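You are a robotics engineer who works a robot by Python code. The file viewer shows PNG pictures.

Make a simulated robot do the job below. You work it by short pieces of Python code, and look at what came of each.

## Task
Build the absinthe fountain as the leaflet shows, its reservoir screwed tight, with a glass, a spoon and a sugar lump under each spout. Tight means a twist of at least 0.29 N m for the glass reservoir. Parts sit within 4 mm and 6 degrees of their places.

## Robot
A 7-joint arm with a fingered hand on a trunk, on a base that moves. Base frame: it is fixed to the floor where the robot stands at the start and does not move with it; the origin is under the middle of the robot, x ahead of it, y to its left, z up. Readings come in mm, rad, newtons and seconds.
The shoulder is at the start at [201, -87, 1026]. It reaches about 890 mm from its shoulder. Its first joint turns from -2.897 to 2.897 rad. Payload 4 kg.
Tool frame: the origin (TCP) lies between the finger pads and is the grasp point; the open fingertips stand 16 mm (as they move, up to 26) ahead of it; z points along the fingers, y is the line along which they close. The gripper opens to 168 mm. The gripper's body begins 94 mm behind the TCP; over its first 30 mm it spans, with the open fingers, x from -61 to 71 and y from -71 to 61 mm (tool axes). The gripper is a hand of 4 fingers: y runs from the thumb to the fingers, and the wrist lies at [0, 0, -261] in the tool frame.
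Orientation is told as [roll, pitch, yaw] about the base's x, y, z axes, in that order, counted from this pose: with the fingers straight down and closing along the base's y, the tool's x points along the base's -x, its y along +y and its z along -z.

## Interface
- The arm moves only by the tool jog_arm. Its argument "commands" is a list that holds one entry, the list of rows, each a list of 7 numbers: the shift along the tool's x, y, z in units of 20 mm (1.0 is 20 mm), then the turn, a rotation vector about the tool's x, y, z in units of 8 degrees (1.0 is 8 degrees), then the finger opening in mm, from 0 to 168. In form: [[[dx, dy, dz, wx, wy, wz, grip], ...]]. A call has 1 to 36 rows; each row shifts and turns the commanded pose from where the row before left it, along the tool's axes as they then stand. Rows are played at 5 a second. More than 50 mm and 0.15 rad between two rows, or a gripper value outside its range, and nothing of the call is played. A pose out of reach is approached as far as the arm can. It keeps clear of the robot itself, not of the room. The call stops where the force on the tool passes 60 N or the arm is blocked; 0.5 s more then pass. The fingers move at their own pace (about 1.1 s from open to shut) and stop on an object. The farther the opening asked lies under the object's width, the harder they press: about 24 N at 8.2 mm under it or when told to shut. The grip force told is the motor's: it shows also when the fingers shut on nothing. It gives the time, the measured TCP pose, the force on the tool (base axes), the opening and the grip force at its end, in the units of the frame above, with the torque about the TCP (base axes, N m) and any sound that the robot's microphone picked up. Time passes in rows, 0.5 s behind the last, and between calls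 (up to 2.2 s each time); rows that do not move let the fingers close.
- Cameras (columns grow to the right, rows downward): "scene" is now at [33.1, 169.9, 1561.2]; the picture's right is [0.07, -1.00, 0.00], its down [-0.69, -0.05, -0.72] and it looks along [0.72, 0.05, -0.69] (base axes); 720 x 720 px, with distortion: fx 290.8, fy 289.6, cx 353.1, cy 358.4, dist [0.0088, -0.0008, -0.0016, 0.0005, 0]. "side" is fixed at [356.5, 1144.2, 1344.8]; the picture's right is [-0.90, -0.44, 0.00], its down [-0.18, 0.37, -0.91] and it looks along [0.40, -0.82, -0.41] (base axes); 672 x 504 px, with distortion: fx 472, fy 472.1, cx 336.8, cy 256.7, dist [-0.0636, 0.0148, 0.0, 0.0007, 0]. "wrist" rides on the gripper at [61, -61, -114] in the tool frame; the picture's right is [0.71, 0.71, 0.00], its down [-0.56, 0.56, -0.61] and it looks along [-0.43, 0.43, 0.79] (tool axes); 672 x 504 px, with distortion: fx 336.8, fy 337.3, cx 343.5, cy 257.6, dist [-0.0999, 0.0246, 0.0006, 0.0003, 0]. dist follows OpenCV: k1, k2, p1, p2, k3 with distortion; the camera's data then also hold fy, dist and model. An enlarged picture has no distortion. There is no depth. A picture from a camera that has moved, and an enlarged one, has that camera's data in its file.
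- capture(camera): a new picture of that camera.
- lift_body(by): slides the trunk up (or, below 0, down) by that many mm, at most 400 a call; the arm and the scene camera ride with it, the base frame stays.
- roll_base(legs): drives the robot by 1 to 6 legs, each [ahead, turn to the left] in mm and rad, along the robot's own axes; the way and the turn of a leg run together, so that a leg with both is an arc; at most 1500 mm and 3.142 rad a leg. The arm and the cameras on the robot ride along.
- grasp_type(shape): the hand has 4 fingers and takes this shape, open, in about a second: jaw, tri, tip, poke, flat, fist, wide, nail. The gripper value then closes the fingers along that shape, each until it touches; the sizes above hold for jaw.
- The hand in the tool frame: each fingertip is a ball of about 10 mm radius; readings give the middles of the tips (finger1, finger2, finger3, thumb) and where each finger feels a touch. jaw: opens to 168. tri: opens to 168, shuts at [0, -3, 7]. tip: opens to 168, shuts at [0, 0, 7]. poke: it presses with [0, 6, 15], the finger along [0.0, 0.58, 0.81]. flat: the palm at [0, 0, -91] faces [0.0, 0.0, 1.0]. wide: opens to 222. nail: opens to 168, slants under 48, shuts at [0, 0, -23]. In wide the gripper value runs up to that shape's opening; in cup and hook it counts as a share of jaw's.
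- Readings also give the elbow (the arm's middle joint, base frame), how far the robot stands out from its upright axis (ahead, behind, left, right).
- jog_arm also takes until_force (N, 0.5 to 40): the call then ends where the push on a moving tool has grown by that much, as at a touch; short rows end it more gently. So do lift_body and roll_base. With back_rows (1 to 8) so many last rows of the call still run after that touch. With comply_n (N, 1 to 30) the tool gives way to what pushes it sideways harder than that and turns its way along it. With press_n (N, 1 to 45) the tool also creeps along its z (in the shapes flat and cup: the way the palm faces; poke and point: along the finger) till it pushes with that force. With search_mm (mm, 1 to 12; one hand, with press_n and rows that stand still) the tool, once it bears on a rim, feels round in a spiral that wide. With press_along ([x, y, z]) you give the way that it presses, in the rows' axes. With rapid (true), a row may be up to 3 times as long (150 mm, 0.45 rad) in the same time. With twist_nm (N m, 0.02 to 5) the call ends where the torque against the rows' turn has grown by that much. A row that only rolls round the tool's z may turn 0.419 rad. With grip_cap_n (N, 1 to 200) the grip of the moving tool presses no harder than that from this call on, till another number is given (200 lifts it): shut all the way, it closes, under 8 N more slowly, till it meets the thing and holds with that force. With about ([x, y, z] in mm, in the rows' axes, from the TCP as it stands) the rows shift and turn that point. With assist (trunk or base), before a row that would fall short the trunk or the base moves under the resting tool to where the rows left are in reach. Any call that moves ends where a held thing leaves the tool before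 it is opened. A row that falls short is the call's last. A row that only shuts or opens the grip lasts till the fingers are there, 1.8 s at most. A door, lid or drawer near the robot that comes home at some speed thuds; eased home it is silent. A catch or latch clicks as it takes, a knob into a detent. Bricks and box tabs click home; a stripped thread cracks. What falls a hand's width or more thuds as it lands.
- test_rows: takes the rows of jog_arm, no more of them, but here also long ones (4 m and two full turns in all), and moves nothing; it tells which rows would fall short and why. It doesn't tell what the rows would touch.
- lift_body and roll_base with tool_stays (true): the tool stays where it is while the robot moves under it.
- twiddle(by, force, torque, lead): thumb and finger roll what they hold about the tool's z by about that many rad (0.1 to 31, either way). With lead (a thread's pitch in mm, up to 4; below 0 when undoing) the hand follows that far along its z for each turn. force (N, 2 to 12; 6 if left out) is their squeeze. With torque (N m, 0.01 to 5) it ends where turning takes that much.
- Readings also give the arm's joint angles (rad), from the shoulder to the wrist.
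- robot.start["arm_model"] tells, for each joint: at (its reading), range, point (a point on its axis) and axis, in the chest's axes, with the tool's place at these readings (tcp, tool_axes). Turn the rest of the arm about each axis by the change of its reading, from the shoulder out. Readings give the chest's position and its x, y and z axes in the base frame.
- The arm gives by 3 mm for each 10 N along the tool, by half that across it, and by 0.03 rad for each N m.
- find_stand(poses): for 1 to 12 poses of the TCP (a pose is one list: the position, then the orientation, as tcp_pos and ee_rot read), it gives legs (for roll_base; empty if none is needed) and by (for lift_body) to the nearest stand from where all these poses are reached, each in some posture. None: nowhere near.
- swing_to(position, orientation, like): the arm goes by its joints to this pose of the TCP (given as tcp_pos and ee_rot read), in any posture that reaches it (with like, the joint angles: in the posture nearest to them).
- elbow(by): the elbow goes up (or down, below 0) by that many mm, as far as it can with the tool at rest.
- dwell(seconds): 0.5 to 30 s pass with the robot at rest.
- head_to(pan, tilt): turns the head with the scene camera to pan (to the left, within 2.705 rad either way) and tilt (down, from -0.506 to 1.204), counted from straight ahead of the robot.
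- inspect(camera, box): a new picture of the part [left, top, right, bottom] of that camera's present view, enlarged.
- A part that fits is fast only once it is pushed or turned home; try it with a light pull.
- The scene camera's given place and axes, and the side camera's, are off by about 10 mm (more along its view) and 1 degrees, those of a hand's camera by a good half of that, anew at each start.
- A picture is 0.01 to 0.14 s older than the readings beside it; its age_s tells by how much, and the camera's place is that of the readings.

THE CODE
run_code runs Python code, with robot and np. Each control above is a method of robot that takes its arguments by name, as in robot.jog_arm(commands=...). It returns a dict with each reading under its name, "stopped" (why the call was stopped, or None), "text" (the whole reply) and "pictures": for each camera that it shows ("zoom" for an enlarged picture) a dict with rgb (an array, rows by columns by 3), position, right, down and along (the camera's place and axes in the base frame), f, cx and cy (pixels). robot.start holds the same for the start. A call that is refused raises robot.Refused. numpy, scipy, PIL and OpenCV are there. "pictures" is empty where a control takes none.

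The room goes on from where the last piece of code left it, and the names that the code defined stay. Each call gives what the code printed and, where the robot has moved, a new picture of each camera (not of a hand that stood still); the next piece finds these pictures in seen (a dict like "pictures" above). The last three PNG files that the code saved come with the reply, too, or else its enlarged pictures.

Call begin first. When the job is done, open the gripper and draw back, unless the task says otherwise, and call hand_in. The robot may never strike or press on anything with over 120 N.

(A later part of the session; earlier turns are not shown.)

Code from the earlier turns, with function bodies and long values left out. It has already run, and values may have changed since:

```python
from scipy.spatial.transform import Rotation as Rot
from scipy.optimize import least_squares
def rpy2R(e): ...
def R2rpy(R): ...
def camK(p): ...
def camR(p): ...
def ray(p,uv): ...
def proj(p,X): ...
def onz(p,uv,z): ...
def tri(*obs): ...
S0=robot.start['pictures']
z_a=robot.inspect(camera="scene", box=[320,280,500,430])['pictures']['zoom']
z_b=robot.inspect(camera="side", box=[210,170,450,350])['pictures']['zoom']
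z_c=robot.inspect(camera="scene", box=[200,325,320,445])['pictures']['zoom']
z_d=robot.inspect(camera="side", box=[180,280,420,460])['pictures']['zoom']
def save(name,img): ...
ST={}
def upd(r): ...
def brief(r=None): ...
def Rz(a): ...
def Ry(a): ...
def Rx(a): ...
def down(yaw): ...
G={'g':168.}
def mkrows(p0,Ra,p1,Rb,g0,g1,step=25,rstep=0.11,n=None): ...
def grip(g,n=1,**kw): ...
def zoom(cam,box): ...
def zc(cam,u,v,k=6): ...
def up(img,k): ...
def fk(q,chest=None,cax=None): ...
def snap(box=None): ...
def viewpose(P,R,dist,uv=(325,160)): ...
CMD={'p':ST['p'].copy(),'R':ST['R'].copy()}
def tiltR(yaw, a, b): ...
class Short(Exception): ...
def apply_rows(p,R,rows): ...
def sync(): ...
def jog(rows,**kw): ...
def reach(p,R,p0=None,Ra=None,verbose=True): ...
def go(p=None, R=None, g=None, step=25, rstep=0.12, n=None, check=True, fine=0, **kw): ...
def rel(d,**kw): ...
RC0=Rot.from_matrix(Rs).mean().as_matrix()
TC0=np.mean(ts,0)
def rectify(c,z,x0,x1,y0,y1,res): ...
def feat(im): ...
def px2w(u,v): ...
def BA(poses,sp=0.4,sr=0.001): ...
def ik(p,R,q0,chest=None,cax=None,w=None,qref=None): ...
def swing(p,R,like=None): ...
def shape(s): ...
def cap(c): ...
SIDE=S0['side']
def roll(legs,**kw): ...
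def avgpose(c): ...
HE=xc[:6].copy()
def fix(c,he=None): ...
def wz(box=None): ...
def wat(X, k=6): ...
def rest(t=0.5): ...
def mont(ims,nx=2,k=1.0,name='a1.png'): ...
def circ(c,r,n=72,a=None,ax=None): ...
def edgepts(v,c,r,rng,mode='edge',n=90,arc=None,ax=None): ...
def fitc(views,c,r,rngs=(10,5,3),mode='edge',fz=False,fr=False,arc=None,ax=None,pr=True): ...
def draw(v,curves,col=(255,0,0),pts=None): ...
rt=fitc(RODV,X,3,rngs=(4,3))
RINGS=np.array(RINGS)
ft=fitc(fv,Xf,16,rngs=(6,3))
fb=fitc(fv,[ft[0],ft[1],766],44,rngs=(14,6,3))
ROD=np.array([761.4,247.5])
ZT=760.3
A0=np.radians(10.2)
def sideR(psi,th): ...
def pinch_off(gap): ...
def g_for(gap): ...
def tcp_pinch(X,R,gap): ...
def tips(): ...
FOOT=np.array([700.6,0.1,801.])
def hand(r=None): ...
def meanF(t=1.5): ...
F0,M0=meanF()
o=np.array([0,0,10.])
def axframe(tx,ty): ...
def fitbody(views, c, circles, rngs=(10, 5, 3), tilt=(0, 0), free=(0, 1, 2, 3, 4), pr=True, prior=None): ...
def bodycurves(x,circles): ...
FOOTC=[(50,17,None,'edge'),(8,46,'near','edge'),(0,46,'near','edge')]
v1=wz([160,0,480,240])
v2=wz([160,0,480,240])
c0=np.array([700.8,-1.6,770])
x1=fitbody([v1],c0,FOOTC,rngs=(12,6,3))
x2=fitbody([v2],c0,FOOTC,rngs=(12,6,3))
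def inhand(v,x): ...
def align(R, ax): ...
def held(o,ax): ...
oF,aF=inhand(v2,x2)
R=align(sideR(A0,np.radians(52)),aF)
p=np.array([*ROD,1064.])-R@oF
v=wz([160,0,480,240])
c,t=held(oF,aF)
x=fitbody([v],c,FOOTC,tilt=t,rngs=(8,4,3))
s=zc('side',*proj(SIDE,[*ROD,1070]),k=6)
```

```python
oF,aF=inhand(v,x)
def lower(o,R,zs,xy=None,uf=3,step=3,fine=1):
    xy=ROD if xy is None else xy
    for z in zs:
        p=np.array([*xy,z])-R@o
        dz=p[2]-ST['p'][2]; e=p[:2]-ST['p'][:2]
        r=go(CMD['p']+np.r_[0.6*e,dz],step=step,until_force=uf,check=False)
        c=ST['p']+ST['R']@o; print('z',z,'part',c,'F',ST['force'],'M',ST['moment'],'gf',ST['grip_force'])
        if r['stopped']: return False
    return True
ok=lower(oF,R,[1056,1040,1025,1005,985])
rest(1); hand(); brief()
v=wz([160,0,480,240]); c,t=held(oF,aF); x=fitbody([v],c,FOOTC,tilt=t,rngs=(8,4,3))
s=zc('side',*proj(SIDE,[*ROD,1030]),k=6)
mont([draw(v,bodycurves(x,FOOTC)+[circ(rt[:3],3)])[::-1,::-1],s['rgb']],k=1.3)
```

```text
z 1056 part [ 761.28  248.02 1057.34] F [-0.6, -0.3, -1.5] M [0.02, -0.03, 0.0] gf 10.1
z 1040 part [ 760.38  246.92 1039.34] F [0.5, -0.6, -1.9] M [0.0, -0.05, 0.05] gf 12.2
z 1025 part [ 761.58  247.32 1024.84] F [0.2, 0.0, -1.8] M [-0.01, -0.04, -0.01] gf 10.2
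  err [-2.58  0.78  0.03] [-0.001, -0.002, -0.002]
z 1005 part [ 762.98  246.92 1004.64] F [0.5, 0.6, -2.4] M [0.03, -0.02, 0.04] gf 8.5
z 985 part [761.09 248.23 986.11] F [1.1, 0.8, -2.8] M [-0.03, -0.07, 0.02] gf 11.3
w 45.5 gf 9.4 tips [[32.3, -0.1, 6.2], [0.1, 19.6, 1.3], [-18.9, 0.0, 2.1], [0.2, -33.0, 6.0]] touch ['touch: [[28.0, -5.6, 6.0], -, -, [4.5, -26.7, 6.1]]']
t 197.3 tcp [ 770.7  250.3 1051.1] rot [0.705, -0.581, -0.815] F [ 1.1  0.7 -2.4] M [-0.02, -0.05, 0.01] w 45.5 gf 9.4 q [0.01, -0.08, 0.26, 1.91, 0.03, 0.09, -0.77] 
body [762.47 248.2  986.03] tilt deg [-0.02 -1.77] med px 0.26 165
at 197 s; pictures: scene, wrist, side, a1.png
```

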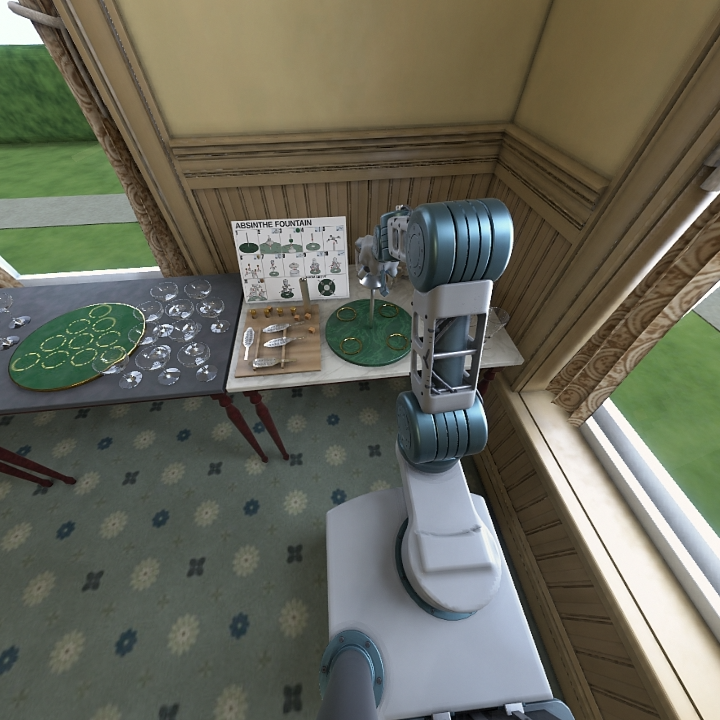

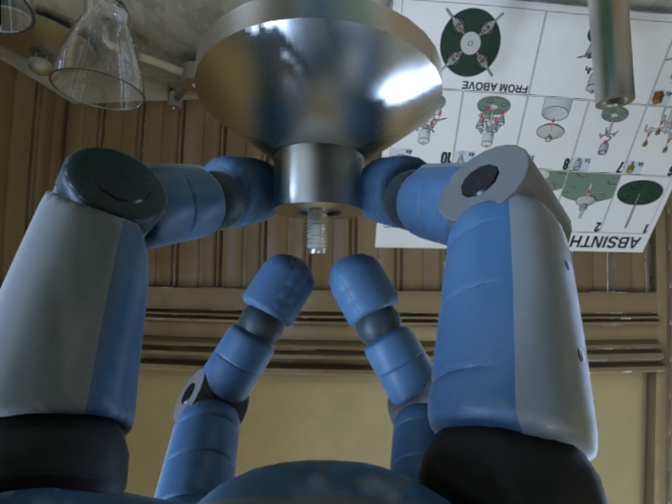

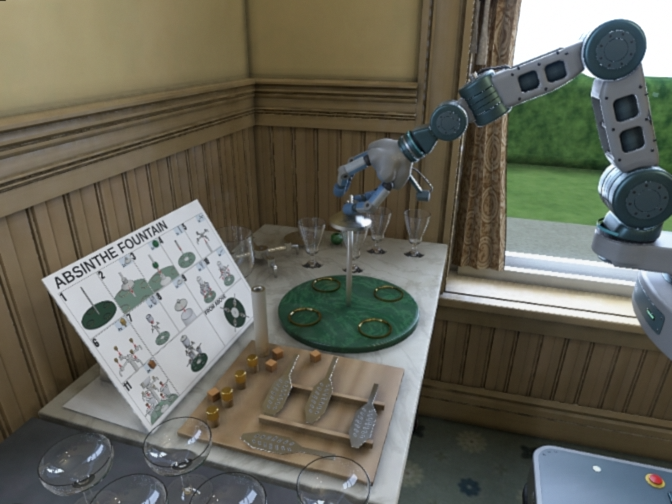

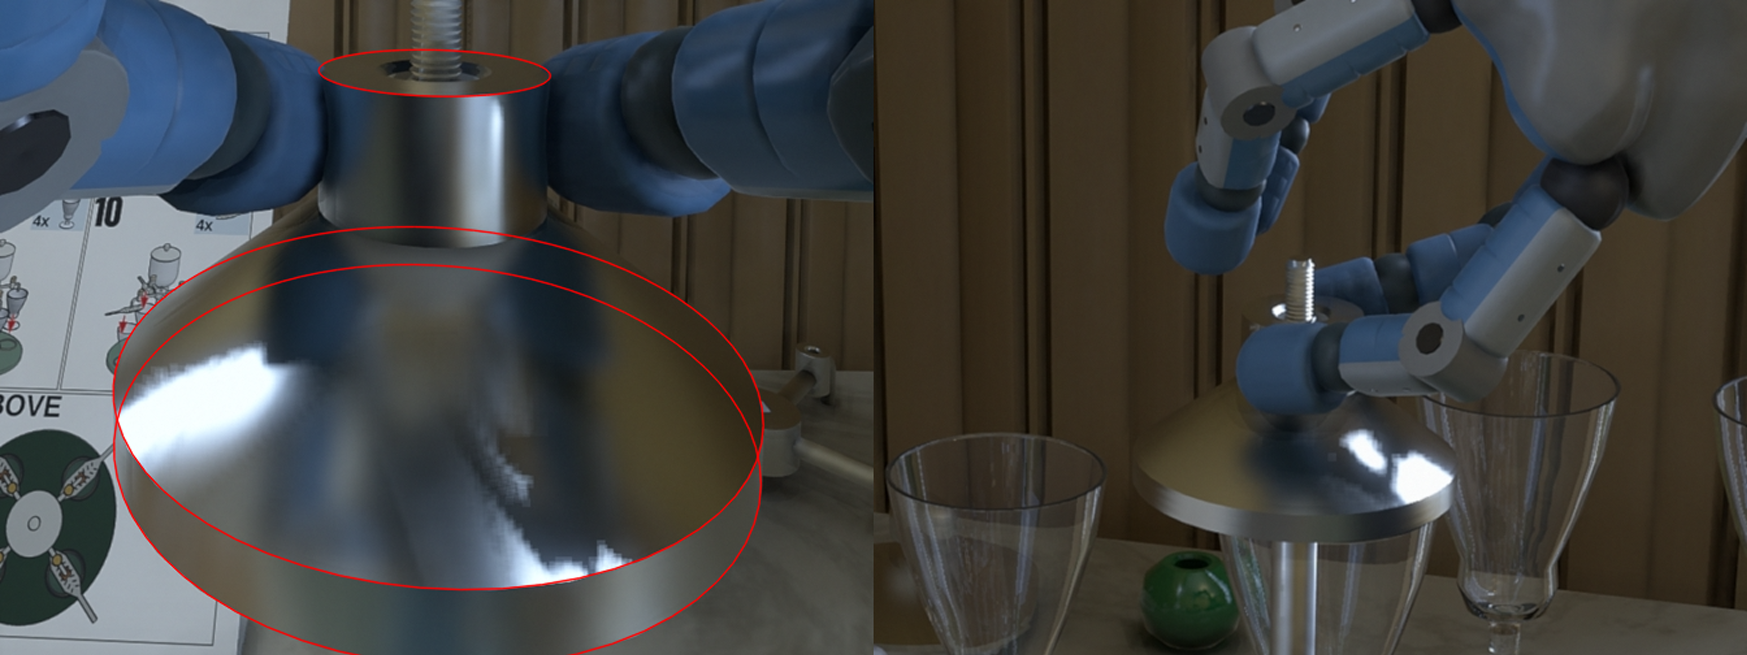

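```python
ok=lower(oF,R,[965,945,925,905,885],step=4)
rest(); hand(); brief()
s=zc('side',*proj(SIDE,[740,247,990]),k=4)
mont([s['rgb']],nx=1)
```

```text
err [-3.2   0.02 -0.9 ] [-0.0, 0.001, -0.004]
z 965 part [763.   247.33 964.71] F [2.3, 1.3, -0.9] M [0.05, -0.07, 0.02] gf 7.9
z 945 part [760.42 248.07 943.39] F [4.2, 1.2, -1.1] M [0.01, -0.08, 0.01] gf 9.6
  err [-1.82 -1.74  0.48] [-0.001, 0.001, -0.001]
z 925 part [761.43 248.6  925.2 ] F [2.6, 0.5, -2.2] M [-0.01, -0.02, 0.0] gf 10.7
STOPPED stopped in row 6: the force on the tool changed by as much as was asked; the commanded pose now lies on the row's line, as far along as the tool got
z 905 part [762.1  246.51 910.21] F [2.7, 3.1, -4.4] M [0.07, -0.07, -0.04] gf 9.1
w 44.8 gf 9.4 tips [[32.3, -0.1, 6.2], [0.0, 18.8, 2.3], [-19.1, 0.3, 1.9], [-0.5, -33.4, 5.4]] touch ['touch: [[27.9, -4.6, 5.5], -, -, [5.5, -28.3, 6.7]]']
t 204.3 tcp [771.4 248.6 975.1] rot [0.707, -0.581, -0.817] F [ 4.4  1.3 -3.5] M [0.07, -0.09, 0.02] w 44.8 gf 9.4 q [0.02, -0.08, 0.42, 1.99, 0.03, -0.15, -0.76]
at 204 s; pictures: scene, wrist, side, a1.png
```

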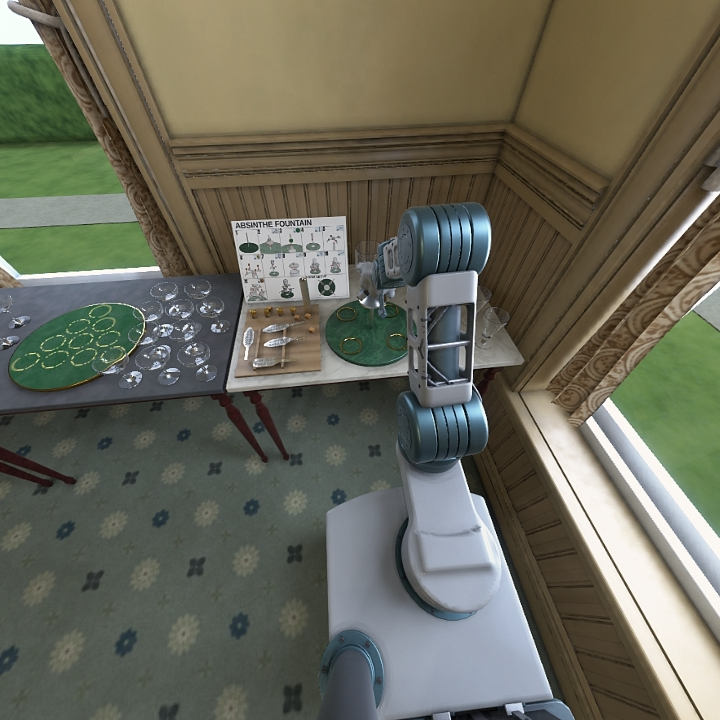

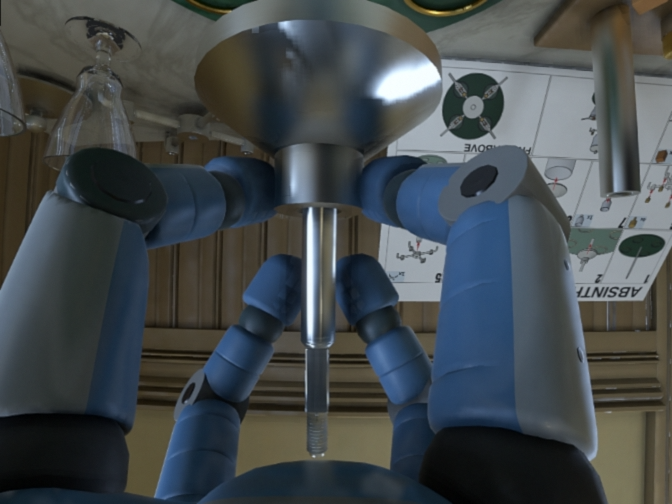

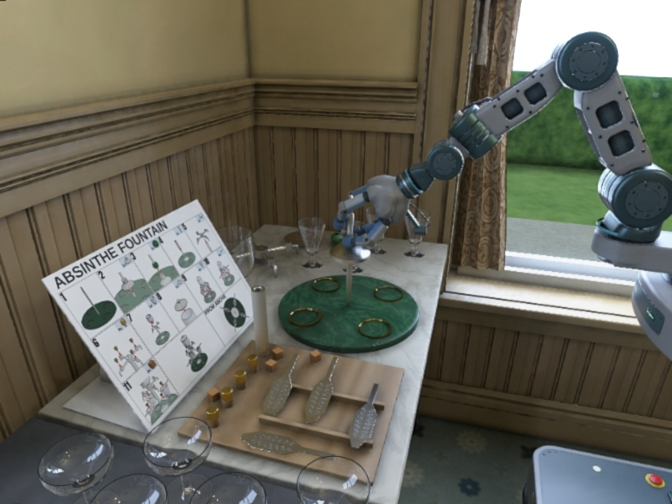

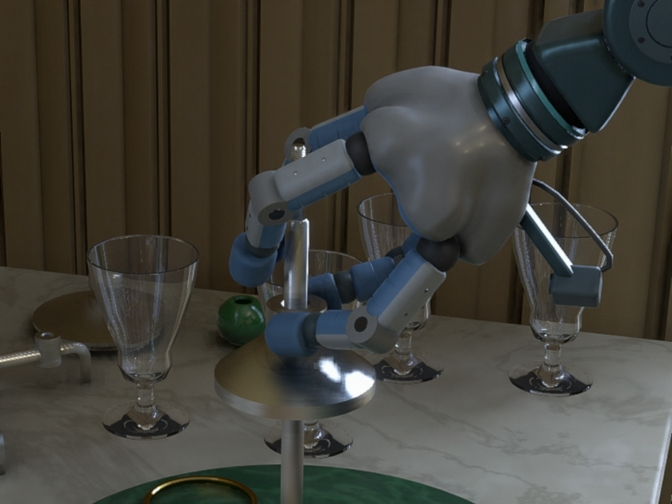

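```python
def slide(o,zend,dz=15,uf=5,kf=0.2,step=4,W=0,zc_=None):
    for i in range(40):
        c=ST['p']+ST['R']@o
        if c[2]<zend+1.0: return True
        F=np.array(ST['force']); lat=np.clip(kf*F[:2]*(np.abs(F[:2])>0.8),-1,1)
        r=jog(mkrows(CMD['p'],CMD['R'],CMD['p']+np.r_[lat,max(-dz,zend-c[2])],CMD['R'],G['g'],G['g'],step),until_force=uf)
        c=ST['p']+ST['R']@o; print('part',c,'F',ST['force'],'gf',ST['grip_force'])
        if r['stopped'] and ST['force'][2]+W>2.0: return False
        if np.linalg.norm(ST['force'][:2])>9: return False
ok=slide(oF,783,W=2.5); print(ok)
if ok:
    r=rel([0,0,-10],step=1,until_force=3); brief(); print(ST['p']+ST['R']@oF); print(meanF())
s=zc('side',*proj(SIDE,[740,247,820]),k=4)
mont([s['rgb']],nx=1)
```

```text
part [761.44 247.85 895.5 ] F [1.2, 2.2, -1.2] gf 10.3
part [761.75 248.31 880.55] F [0.8, 0.3, -1.9] gf 9.2
part [762.19 246.72 864.51] F [0.6, 0.0, -2.1] gf 10.9
part [761.73 247.65 850.04] F [0.4, -0.5, -2.5] gf 9.4
part [761.94 247.77 836.6 ] F [0.5, -0.3, -1.7] gf 8.5
part [762.67 247.32 820.33] F [-0.1, 1.2, -2.2] gf 11.5
part [762.07 248.62 805.53] F [0.7, 1.3, -2.7] gf 10.2
part [762.56 249.24 790.92] F [1.8, -2.0, -1.7] gf 10.0
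part [762.26 248.83 782.02] F [0.9, -0.2, -3.5] gf 9.8
True
STOPPED stopped in row 8: the force on the tool changed by as much as was asked; the commanded pose now lies on the row's line, as far along as the tool got
t 217.8 tcp [772.2 249.9 841.4] rot [0.703, -0.583, -0.817] F [ 0.1 -0.7 -1.2] M [0.0, -0.01, 0.0] w 45.8 gf 10.5 q [0.02, -0.08, 0.82, 1.92, 0.04, -0.48, -0.75] STOP:stopped in row 8: the force on the tool changed by as much as was asked; the commanded pose now lies on the row's line, as far along as the tool got
[762.56 247.53 776.52]
(array([-0.5,  0.4, -1.6]), array([ 0.  ,  0.01, -0.02]))
at 219 s; pictures: scene, wrist, side, a1.png
```

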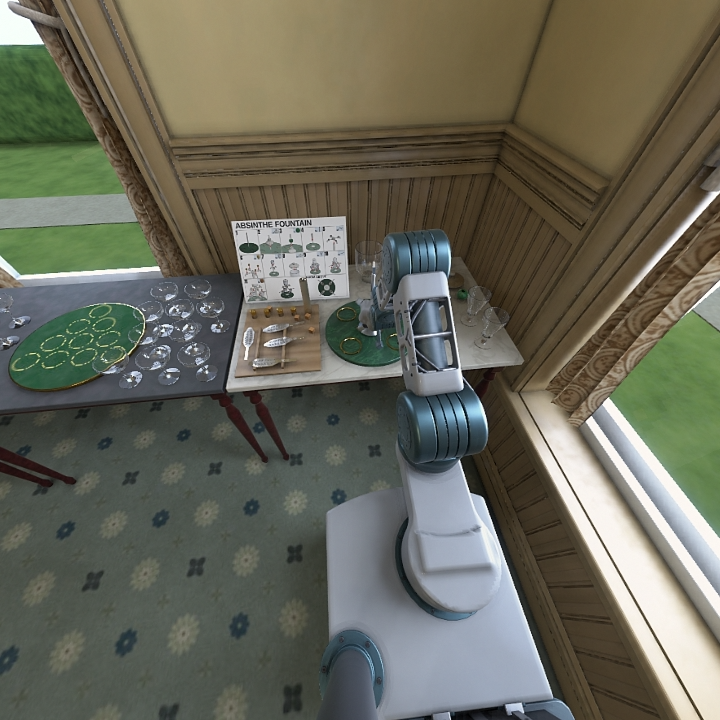

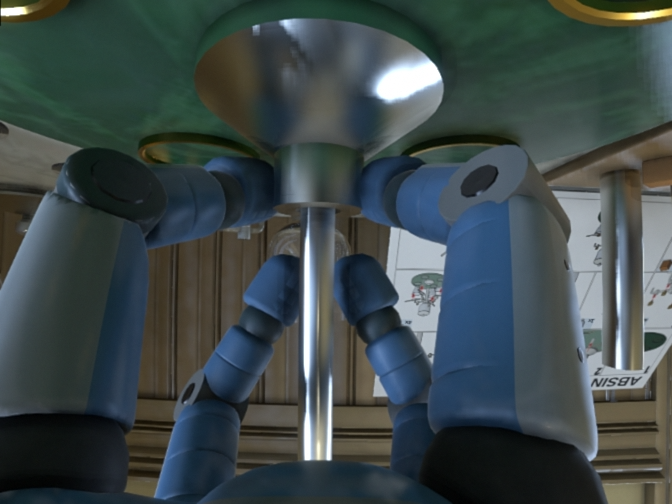

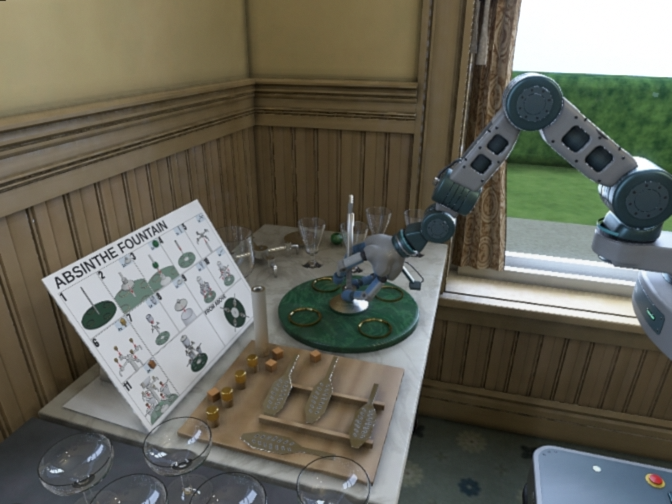

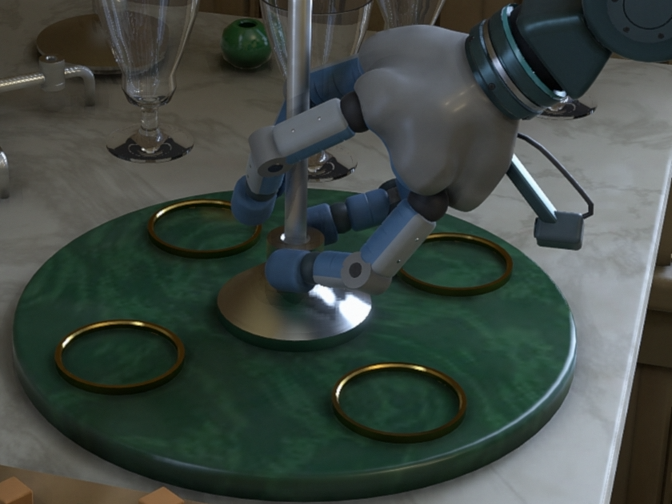

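```python
rel([0,0,-0.7]); r=grip(80,2); hand(r)
ex=np.array([np.cos(A0),np.sin(A0),0]); ey=np.array([-np.sin(A0),np.cos(A0),0]); ez=np.array([0,0,1.])
rel(ez*20-ex*10,step=10); rel(-ex*110+ez*40,step=15); brief()
go([600,120,1120],down(-0.63)); grip(168)
roll([[290,0]]); brief()
```

```text
w 80.3 gf 0.1 tips [[50.0, -0.4, 6.7], [-0.5, 48.1, 6.0], [-49.1, -0.5, 6.1], [0.0, -49.4, 6.4]] touch []
  err [ 1.   -0.75 -3.  ] [0.0, 0.0, 0.0]
t 224.5 tcp [653.1 229.4 903.7] rot [0.703, -0.583, -0.817] F [ 0.  -0.5  0. ] M [0.0, 0.01, 0.0] w 80.7 gf 0.1 q [0.01, -0.1, 0.38, 2.5, 0.07, -0.61, -0.71] 
base [271.8, 146.2, 0.155]
t 231.1 tcp [ 873.7  161.8 1122. ] rot [0.001, 0.004, -0.633] F [-0.2 -0.2 -0.4] M [0.03, 0.01, -0.03] w 168.0 gf 0.0 q [0.18, -0.04, 0.21, 1.4, -0.11, 1.54, -0.83]
at 231 s; pictures: scene, wrist, side
```

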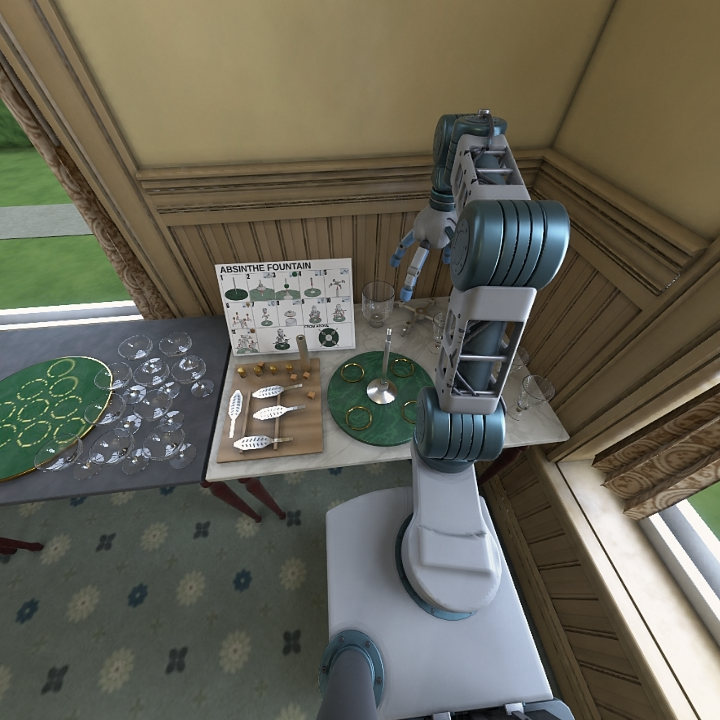

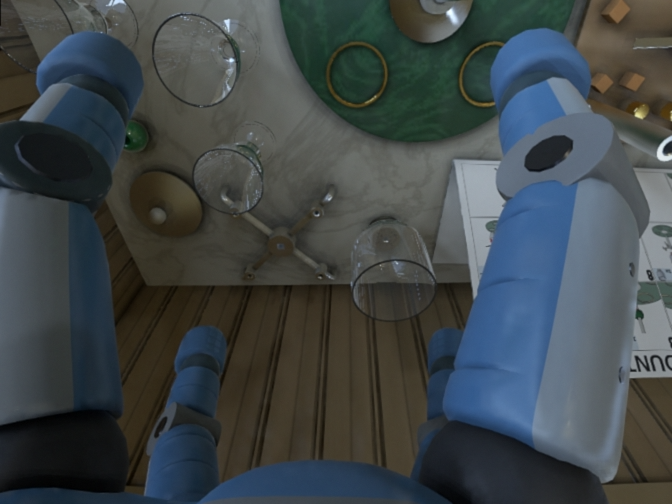

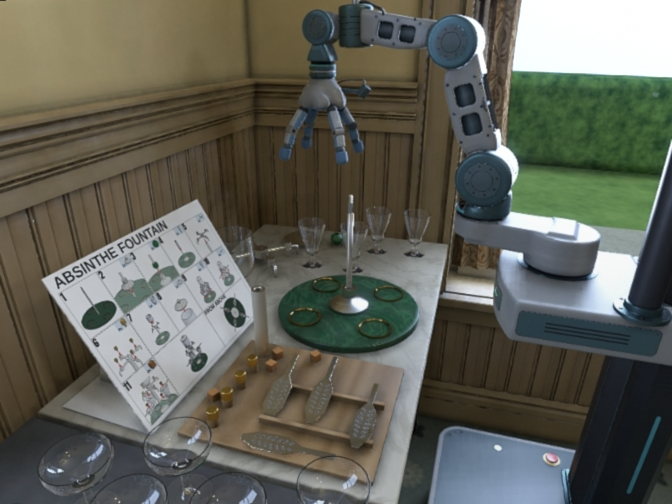

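```python
OB={'ball':[975,-122,785],'g1':[970,47,850],'g2':[850,24,850],'g3':[837,-127,850],'g4':[726,-157,850],'spider':[1115,98,790],'lid':[1090,-110,785],'res':[1105,275,850]}
KZ={'ball':6,'g1':3.5,'g2':3.5,'g3':3.5,'g4':3.5,'spider':3.5,'lid':5,'res':3.5}
SV={k:[] for k in OB}
def wcam():
    Rc=ST['R']@RC0@Rot.from_rotvec(HE[:3]/1000).as_matrix()
    c=dict(S0['wrist']); c['position']=ST['p']+ST['R']@(TC0+HE[3:]); c['right'],c['down'],c['along']=Rc.T; return c
def survey():
    rest(); c=wcam(); got=[]
    for k,X in OB.items():
        u,v=proj(c,X)
        if 165<u<470 and 20<v<330: SV[k].append(wat(X,KZ[k])); got.append(k)
    print(got)
survey()
go([930,-40,1080],down(-0.63)); brief(); survey()
go([880,-110,1080],down(0.2)); brief(); survey()
go([880,-40,1080],down(-1.7)); brief(); survey()
print({k:len(v) for k,v in SV.items()})
mont(SV['ball']+SV['lid'],nx=3,name='a1.png'); mont(SV['spider']+SV['res'],nx=3,name='a2.png')
```

```text
['g1', 'g2', 'spider', 'res']
t 233.9 tcp [ 930.3  -40.  1080. ] rot [-0.001, -0.003, -0.628] F [ 0.8 -0.2  0.3] M [0.02, 0.03, -0.01] w 168.0 gf 0.1 q [0.46, 0.04, 0.6, 0.96, -0.13, 1.58, -1.16] 
['ball', 'g1', 'g2', 'spider', 'lid']
t 236.4 tcp [ 879.9 -111.3 1078.2] rot [0.001, -0.003, 0.199] F [ 0.2 -1.   0. ] M [-0.02, -0.03, -0.02] w 168.0 gf 0.1 q [0.86, -0.25, 0.58, 1.0, -0.58, 1.56, -1.65] 
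['ball', 'g1', 'g2', 'g3', 'spider', 'lid']
t 240.5 tcp [ 881.   -39.3 1079. ] rot [0.004, -0.002, -1.702] F [-0.5 -0.2  0.3] M [0.01, 0.0, 0.0] w 168.0 gf 0.1 q [1.04, -0.75, 0.51, 1.11, 0.07, 1.52, -0.08] 
['ball', 'g1', 'g2', 'g3', 'lid']
{'ball': 3, 'g1': 4, 'g2': 4, 'g3': 2, 'g4': 0, 'spider': 3, 'lid': 3, 'res': 1}
at 241 s; pictures: scene, wrist, side
```

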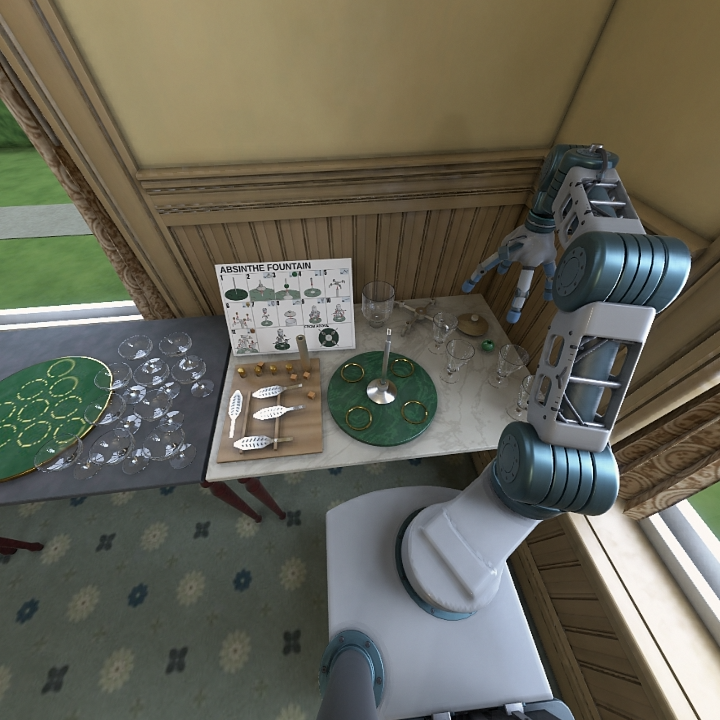

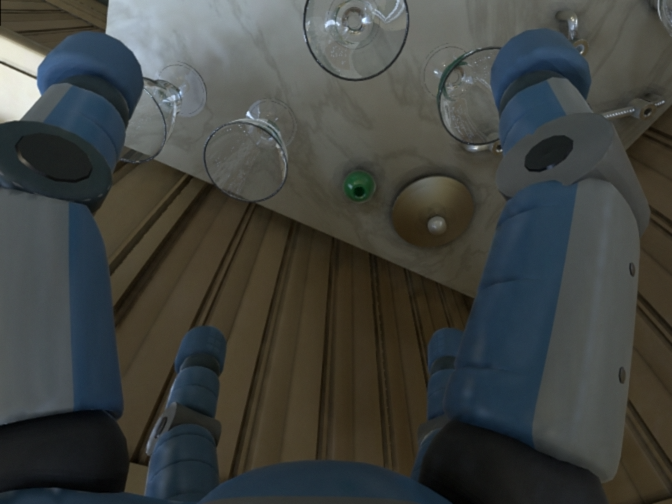

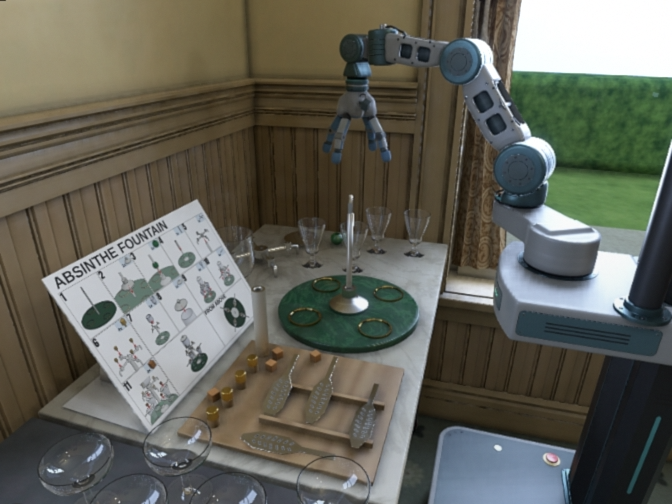

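```python
mont(SV['ball']+SV['lid'],nx=3,k=0.9,name='a1.png'); mont(SV['spider']+SV['res'],nx=2,name='a2.png')
mont(SV['g1'][:3]+SV['g2'][:1]+SV['g3'],nx=3,k=0.9,name='a3.png')
```

```text
at 241 s; pictures: a1.png, a2.png, a3.png
```

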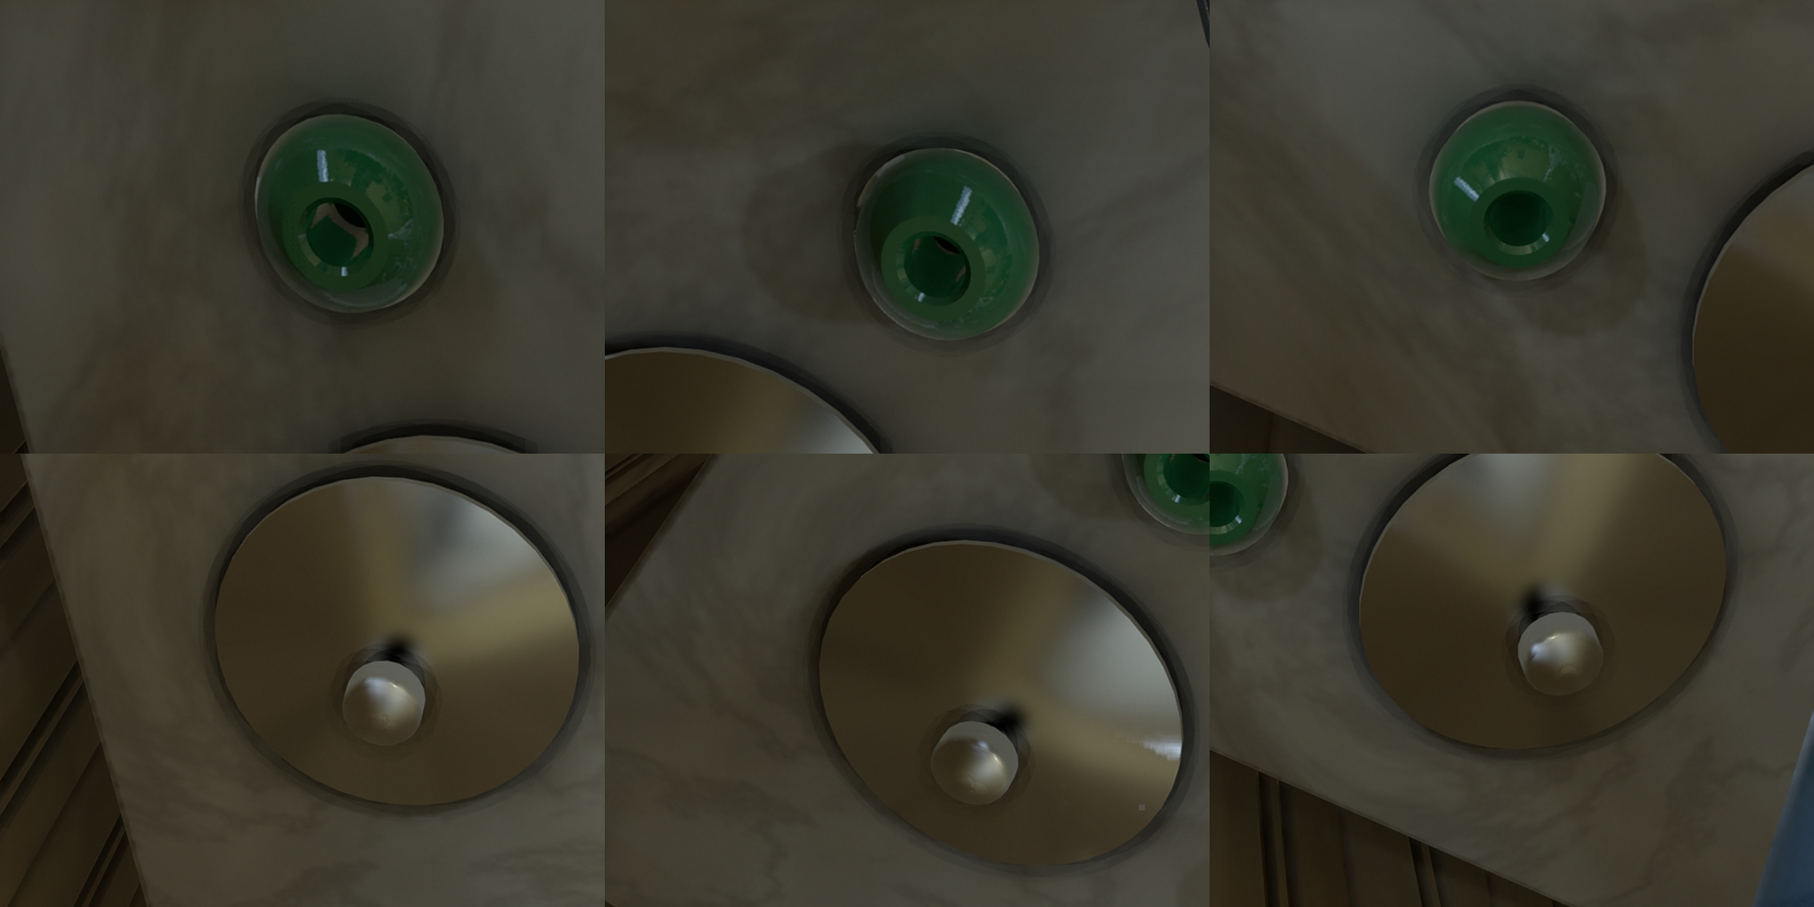

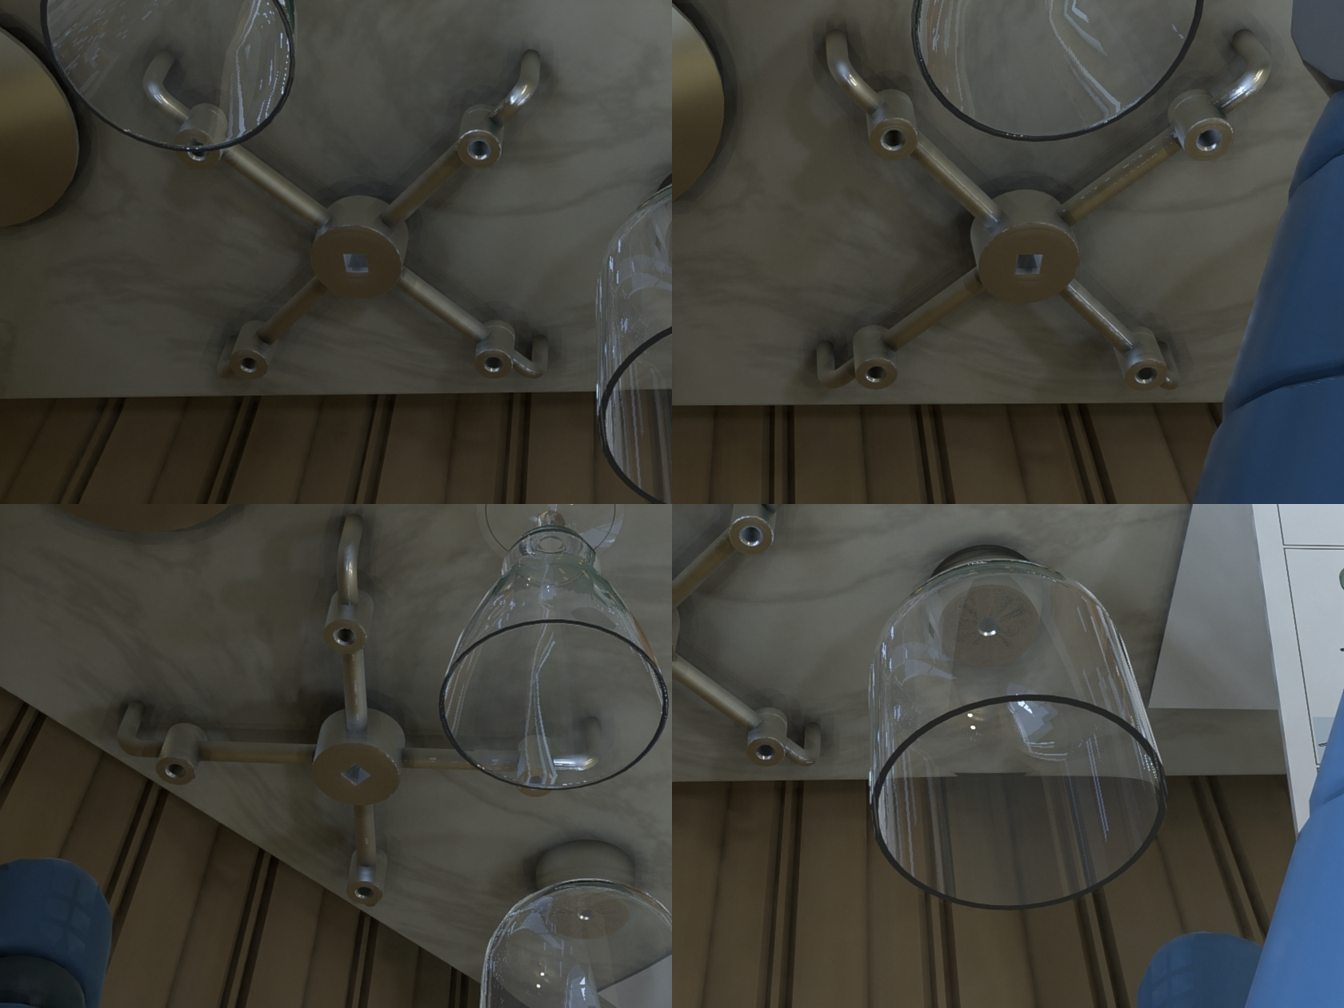

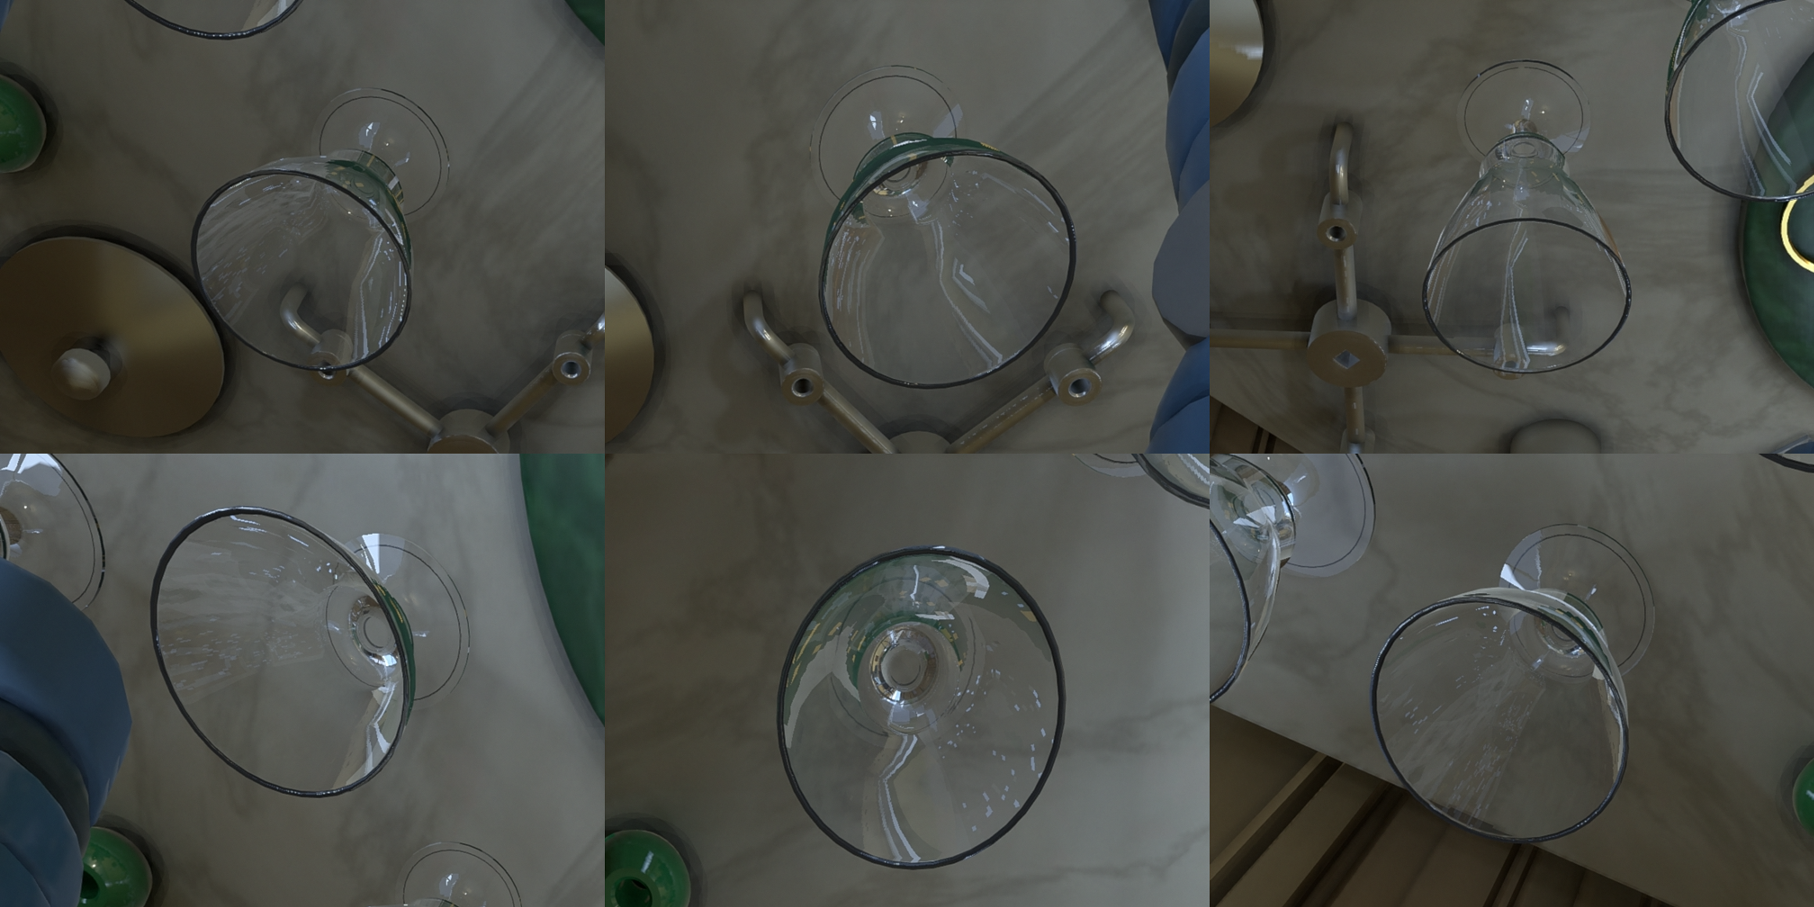

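```python
def mt(views,uvs,nx,k=1.0):
    obs=[]
    for v,uv in zip(views,uvs):
        if uv is None: continue
        obs.append((v,((uv[0]/k)%672,(uv[1]/k)%504)))
    return tri(*obs)
Xb,e=mt(SV['ball'],[(336,236),(937,268),(1517,223)],3,0.9); print('ball top',Xb,e)
Xl,e=mt(SV['lid'],[(384,703),(974,763),(1560,653)],3,0.9); print('lid knob',Xl,e)
lidr=fitc(SV['lid'],[Xl[0],Xl[1],772],54,rngs=(25,10,4))
Xs,e=mt(SV['spider'],[(356,262),(1029,264),(356,774)],2); print('hub',Xs,e)
hub=fitc(SV['spider'],Xs,20,rngs=(6,3))
SOCK=[]
for uvs in [[(197,151),(893,138),(345,636)],[(480,148),(1210,139),None],[(492,364),(1144,372),(365,891)],[(249,363),(875,374),(175,770)]]:
    X,e=mt(SV['spider'],uvs,2); SOCK.append(X); d=X-hub[:3]; print('sock',X,e,np.hypot(*d[:2]),np.degrees(np.arctan2(d[1],d[0])))
GL={}
for k,uv in [('g1',(301/.9,270/.9)),('g2',(281/.9,652/.9-504)),('g3',(921/.9-672,707/.9-504))]:
    X=onz(SV[k][0],uv,890); GL[k]=fitc(SV[k],X,39,rngs=(16,6,3),mode='dark')
X=onz(SV['res'][0],(1019-672,802-504),900); print(X)
mont([draw(SV['lid'][0],[circ(lidr[:3],lidr[3])]),draw(SV['spider'][1],[circ(hub[:3],hub[3])]),draw(SV['g1'][0],[circ(GL['g1'][:3],GL['g1'][3]),circ([*GL['g1'][:2],ZT+2],31)]),draw(SV['g3'][1],[circ(GL['g3'][:3],GL['g3'][3]),circ([*GL['g3'][:2],ZT+2],31)])])
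```

```text
ball top [ 971.41 -115.08  795.86] [0.2, 0.7, 0.5]
lid knob [1083.57  -85.63  801.55] [0.2, 0.1, 0.2]
fit [1083.31  -85.78  770.7    58.13] med px 0.77 254
hub [1109.99  105.62  801.82] [0.3, 0.1, 0.3]
fit [1110.22  105.17  802.1    20.6 ] med px 0.51 270
sock [1060.4    36.35  803.66] [0.9, 0.7, 0.3] 84.96484720582662 -125.90169205418803
sock [1040.8   155.39  803.15] [0.3, 0.3] 85.69021302044389 144.11835037722838
sock [1158.78  173.84  803.24] [1.2, 1.0, 0.6] 84.10245259272558 54.73488911589284
sock [1179.75   56.11  802.34] [0.2, 0.5, 0.3] 85.09592536081126 -35.20706239609488
fit [967.74  53.86 889.76  38.69] med px 1.04 330
fit [849.8   27.14 890.55  38.82] med px 0.8 300
fit [ 837.96 -121.82  890.53   38.74] med px 0.69 180
[1086.29  271.27  900.  ]
at 241 s; pictures: a1.png
```

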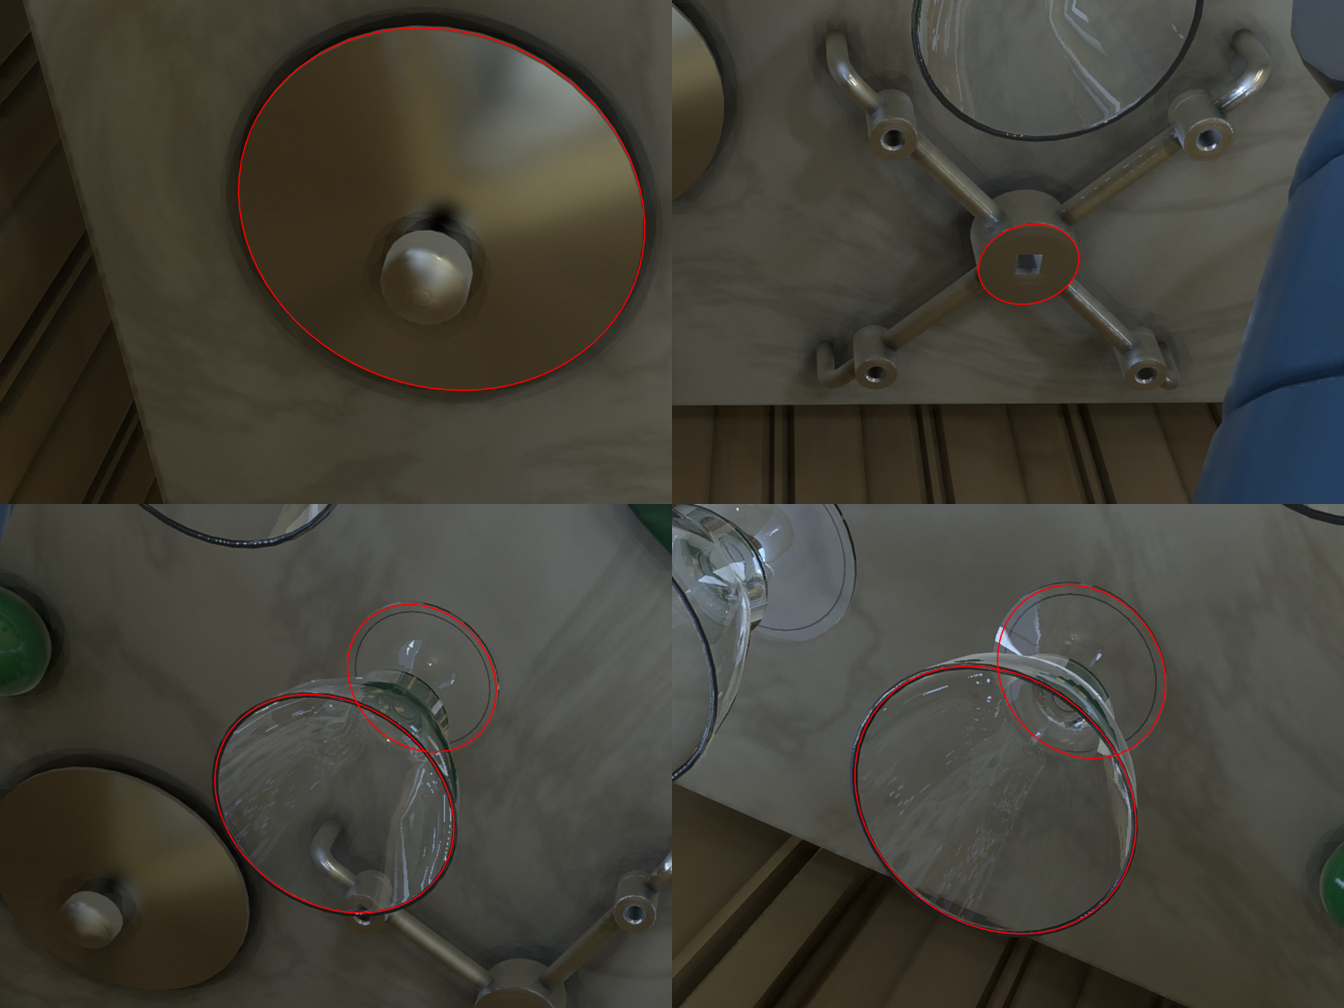

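```python
def offcam(c,x):
    d=dict(c); Rm=camR(c); d['position']=np.array(c['position'])+Rm@x[3:]; d['right'],d['down'],d['along']=(Rm@Rot.from_rotvec(x[:3]/1000).as_matrix()).T; return d
def calcam(pairs,circs):
    s=least_squares(lambda x:np.r_[np.concatenate([proj(offcam(c,x),X)-uv for c,X,uv in pairs]),x/30],np.zeros(6)); x=s.x; print('pts',x,np.abs(s.fun[:-6]).max())
    for rng in (5,3):
        E=[(c,g,edgepts(offcam(c,x),g[:3],g[3],rng,m)) for c,g,m in circs]
        def f(y):
            o=[((proj(offcam(c,y),circ(g[:3],g[3],a=e[:,0]))-e[:,1:3])*e[:,3:5]).sum(1)*0.3 for c,g,e in E if len(e)>3]
            return np.r_[np.concatenate(o),np.concatenate([proj(offcam(c,y),X)-uv for c,X,uv in pairs]),y/30]
        s=least_squares(f,x,loss='soft_l1'); x=s.x
    print('all',x,np.round([proj(offcam(c,x),X)-uv for c,X,uv in pairs],1).tolist()); return x
KP=[(rt[:3],(109,197),(394,72)),(ft[:3],(403,489),(552,250)),(Xb,(494,305),(356,179)),(RINGS[0,:3],(217,508),(499,346)),(RINGS[1,:3],(193,378),(326,320)),(hub[:3],(275,209),(145,218)),(GL['g3'][:3],(546,320),(472,113)),(GL['g1'][:3],(336,223),(286,146)),(GL['g2'][:3],(371,303),(404,158))]
XSC=calcam([(z_a,X,a) for X,a,b in KP],[(z_a,g,'gold') for g in RINGS]+[(z_a,g,'dark') for g in GL.values()])
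XSD=calcam([(z_b,X,b) for X,a,b in KP],[(z_b,g,'gold') for g in RINGS]+[(z_d,g,'gold') for g in RINGS]+[(z_b,g,'dark') for g in GL.values()])
SIDE=offcam(S0['side'],XSD)
def sat(X,k=6): return offcam(zc('side',*proj(SIDE,X),k=k),XSD)
def scam(): return offcam(cap('scene'),XSC)
def hat(X,k=6): return offcam(zc('scene',*proj(scam(),X),k=k),XSC)
za,zb,zcc,zd=offcam(z_a,XSC),offcam(z_b,XSD),offcam(z_c,XSC),offcam(z_d,XSD)
X,e=tri((za,(609,411)),(zb,(579,121))); print('g4',X,e); GL['g4']=fitc([za,zb],X,38.8,rngs=(5,3),mode='dark',fr=True)
for n,a,b in [('tubetop',(492,25),(223,24)),('key1',(198,197),(93,361)),('key4',(437,184),(205,213)),('tray corner',(563,570),(627,245)),('tray corner2',(597,163),(207,167)),('lump',(536,312),(381,201))]:
    print(n,tri((zcc,a),(zd,b)))
s1=offcam(zoom('side',[440,170,672,344]),XSD); h1=offcam(zoom('scene',[310,400,590,680]),XSC)
save('a1.png',s1['rgb']); save('a2.png',h1['rgb'])
```

```text
pts [  6.45 -15.25  -4.22   7.5    0.98   9.65] 1.9523987301139414
all [  7.25 -15.4   -5.04   7.89   2.41  11.89] [[0.2, -1.8], [-0.8, 1.7], [0.6, -0.9], [0.2, -0.5], [0.4, 0.1], [0.2, -0.2], [-0.0, -1.1], [0.0, -0.9], [0.7, -1.7]]
pts [-10.33  -1.75  -8.84   5.07 -12.95   1.96] 1.8341484086049604
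all [ -9.07  -0.46  -8.73   4.02 -10.96   5.12] [[0.0, -1.9], [-0.7, -0.7], [0.2, -2.0], [-0.3, -0.1], [-0.5, 0.6], [-1.6, 0.1], [-1.0, 1.3], [-0.5, 0.2], [-0.6, -1.6]]
g4 [ 727.31 -152.61  891.1 ] [0.3, 0.3]
fit [ 728.3  -153.38  890.28   38.8 ] med px 0.49 180
tubetop (array([839.96, 491.31, 920.66]), [0.2, 0.2])
key1 (array([800.94, 692.33, 801.26]), [0.1, 0.1])
key4 (array([826.3 , 544.7 , 800.89]), [0.6, 0.6])
tray corner (array([565.54, 404.84, 768.76]), [0.3, 0.3])
tray corner2 (array([889.12, 459.55, 767.49]), [0.4, 0.4])
lump (array([734.55, 459.48, 786.21]), [0.2, 0.2])
at 241 s; pictures: a1.png, a2.png
```

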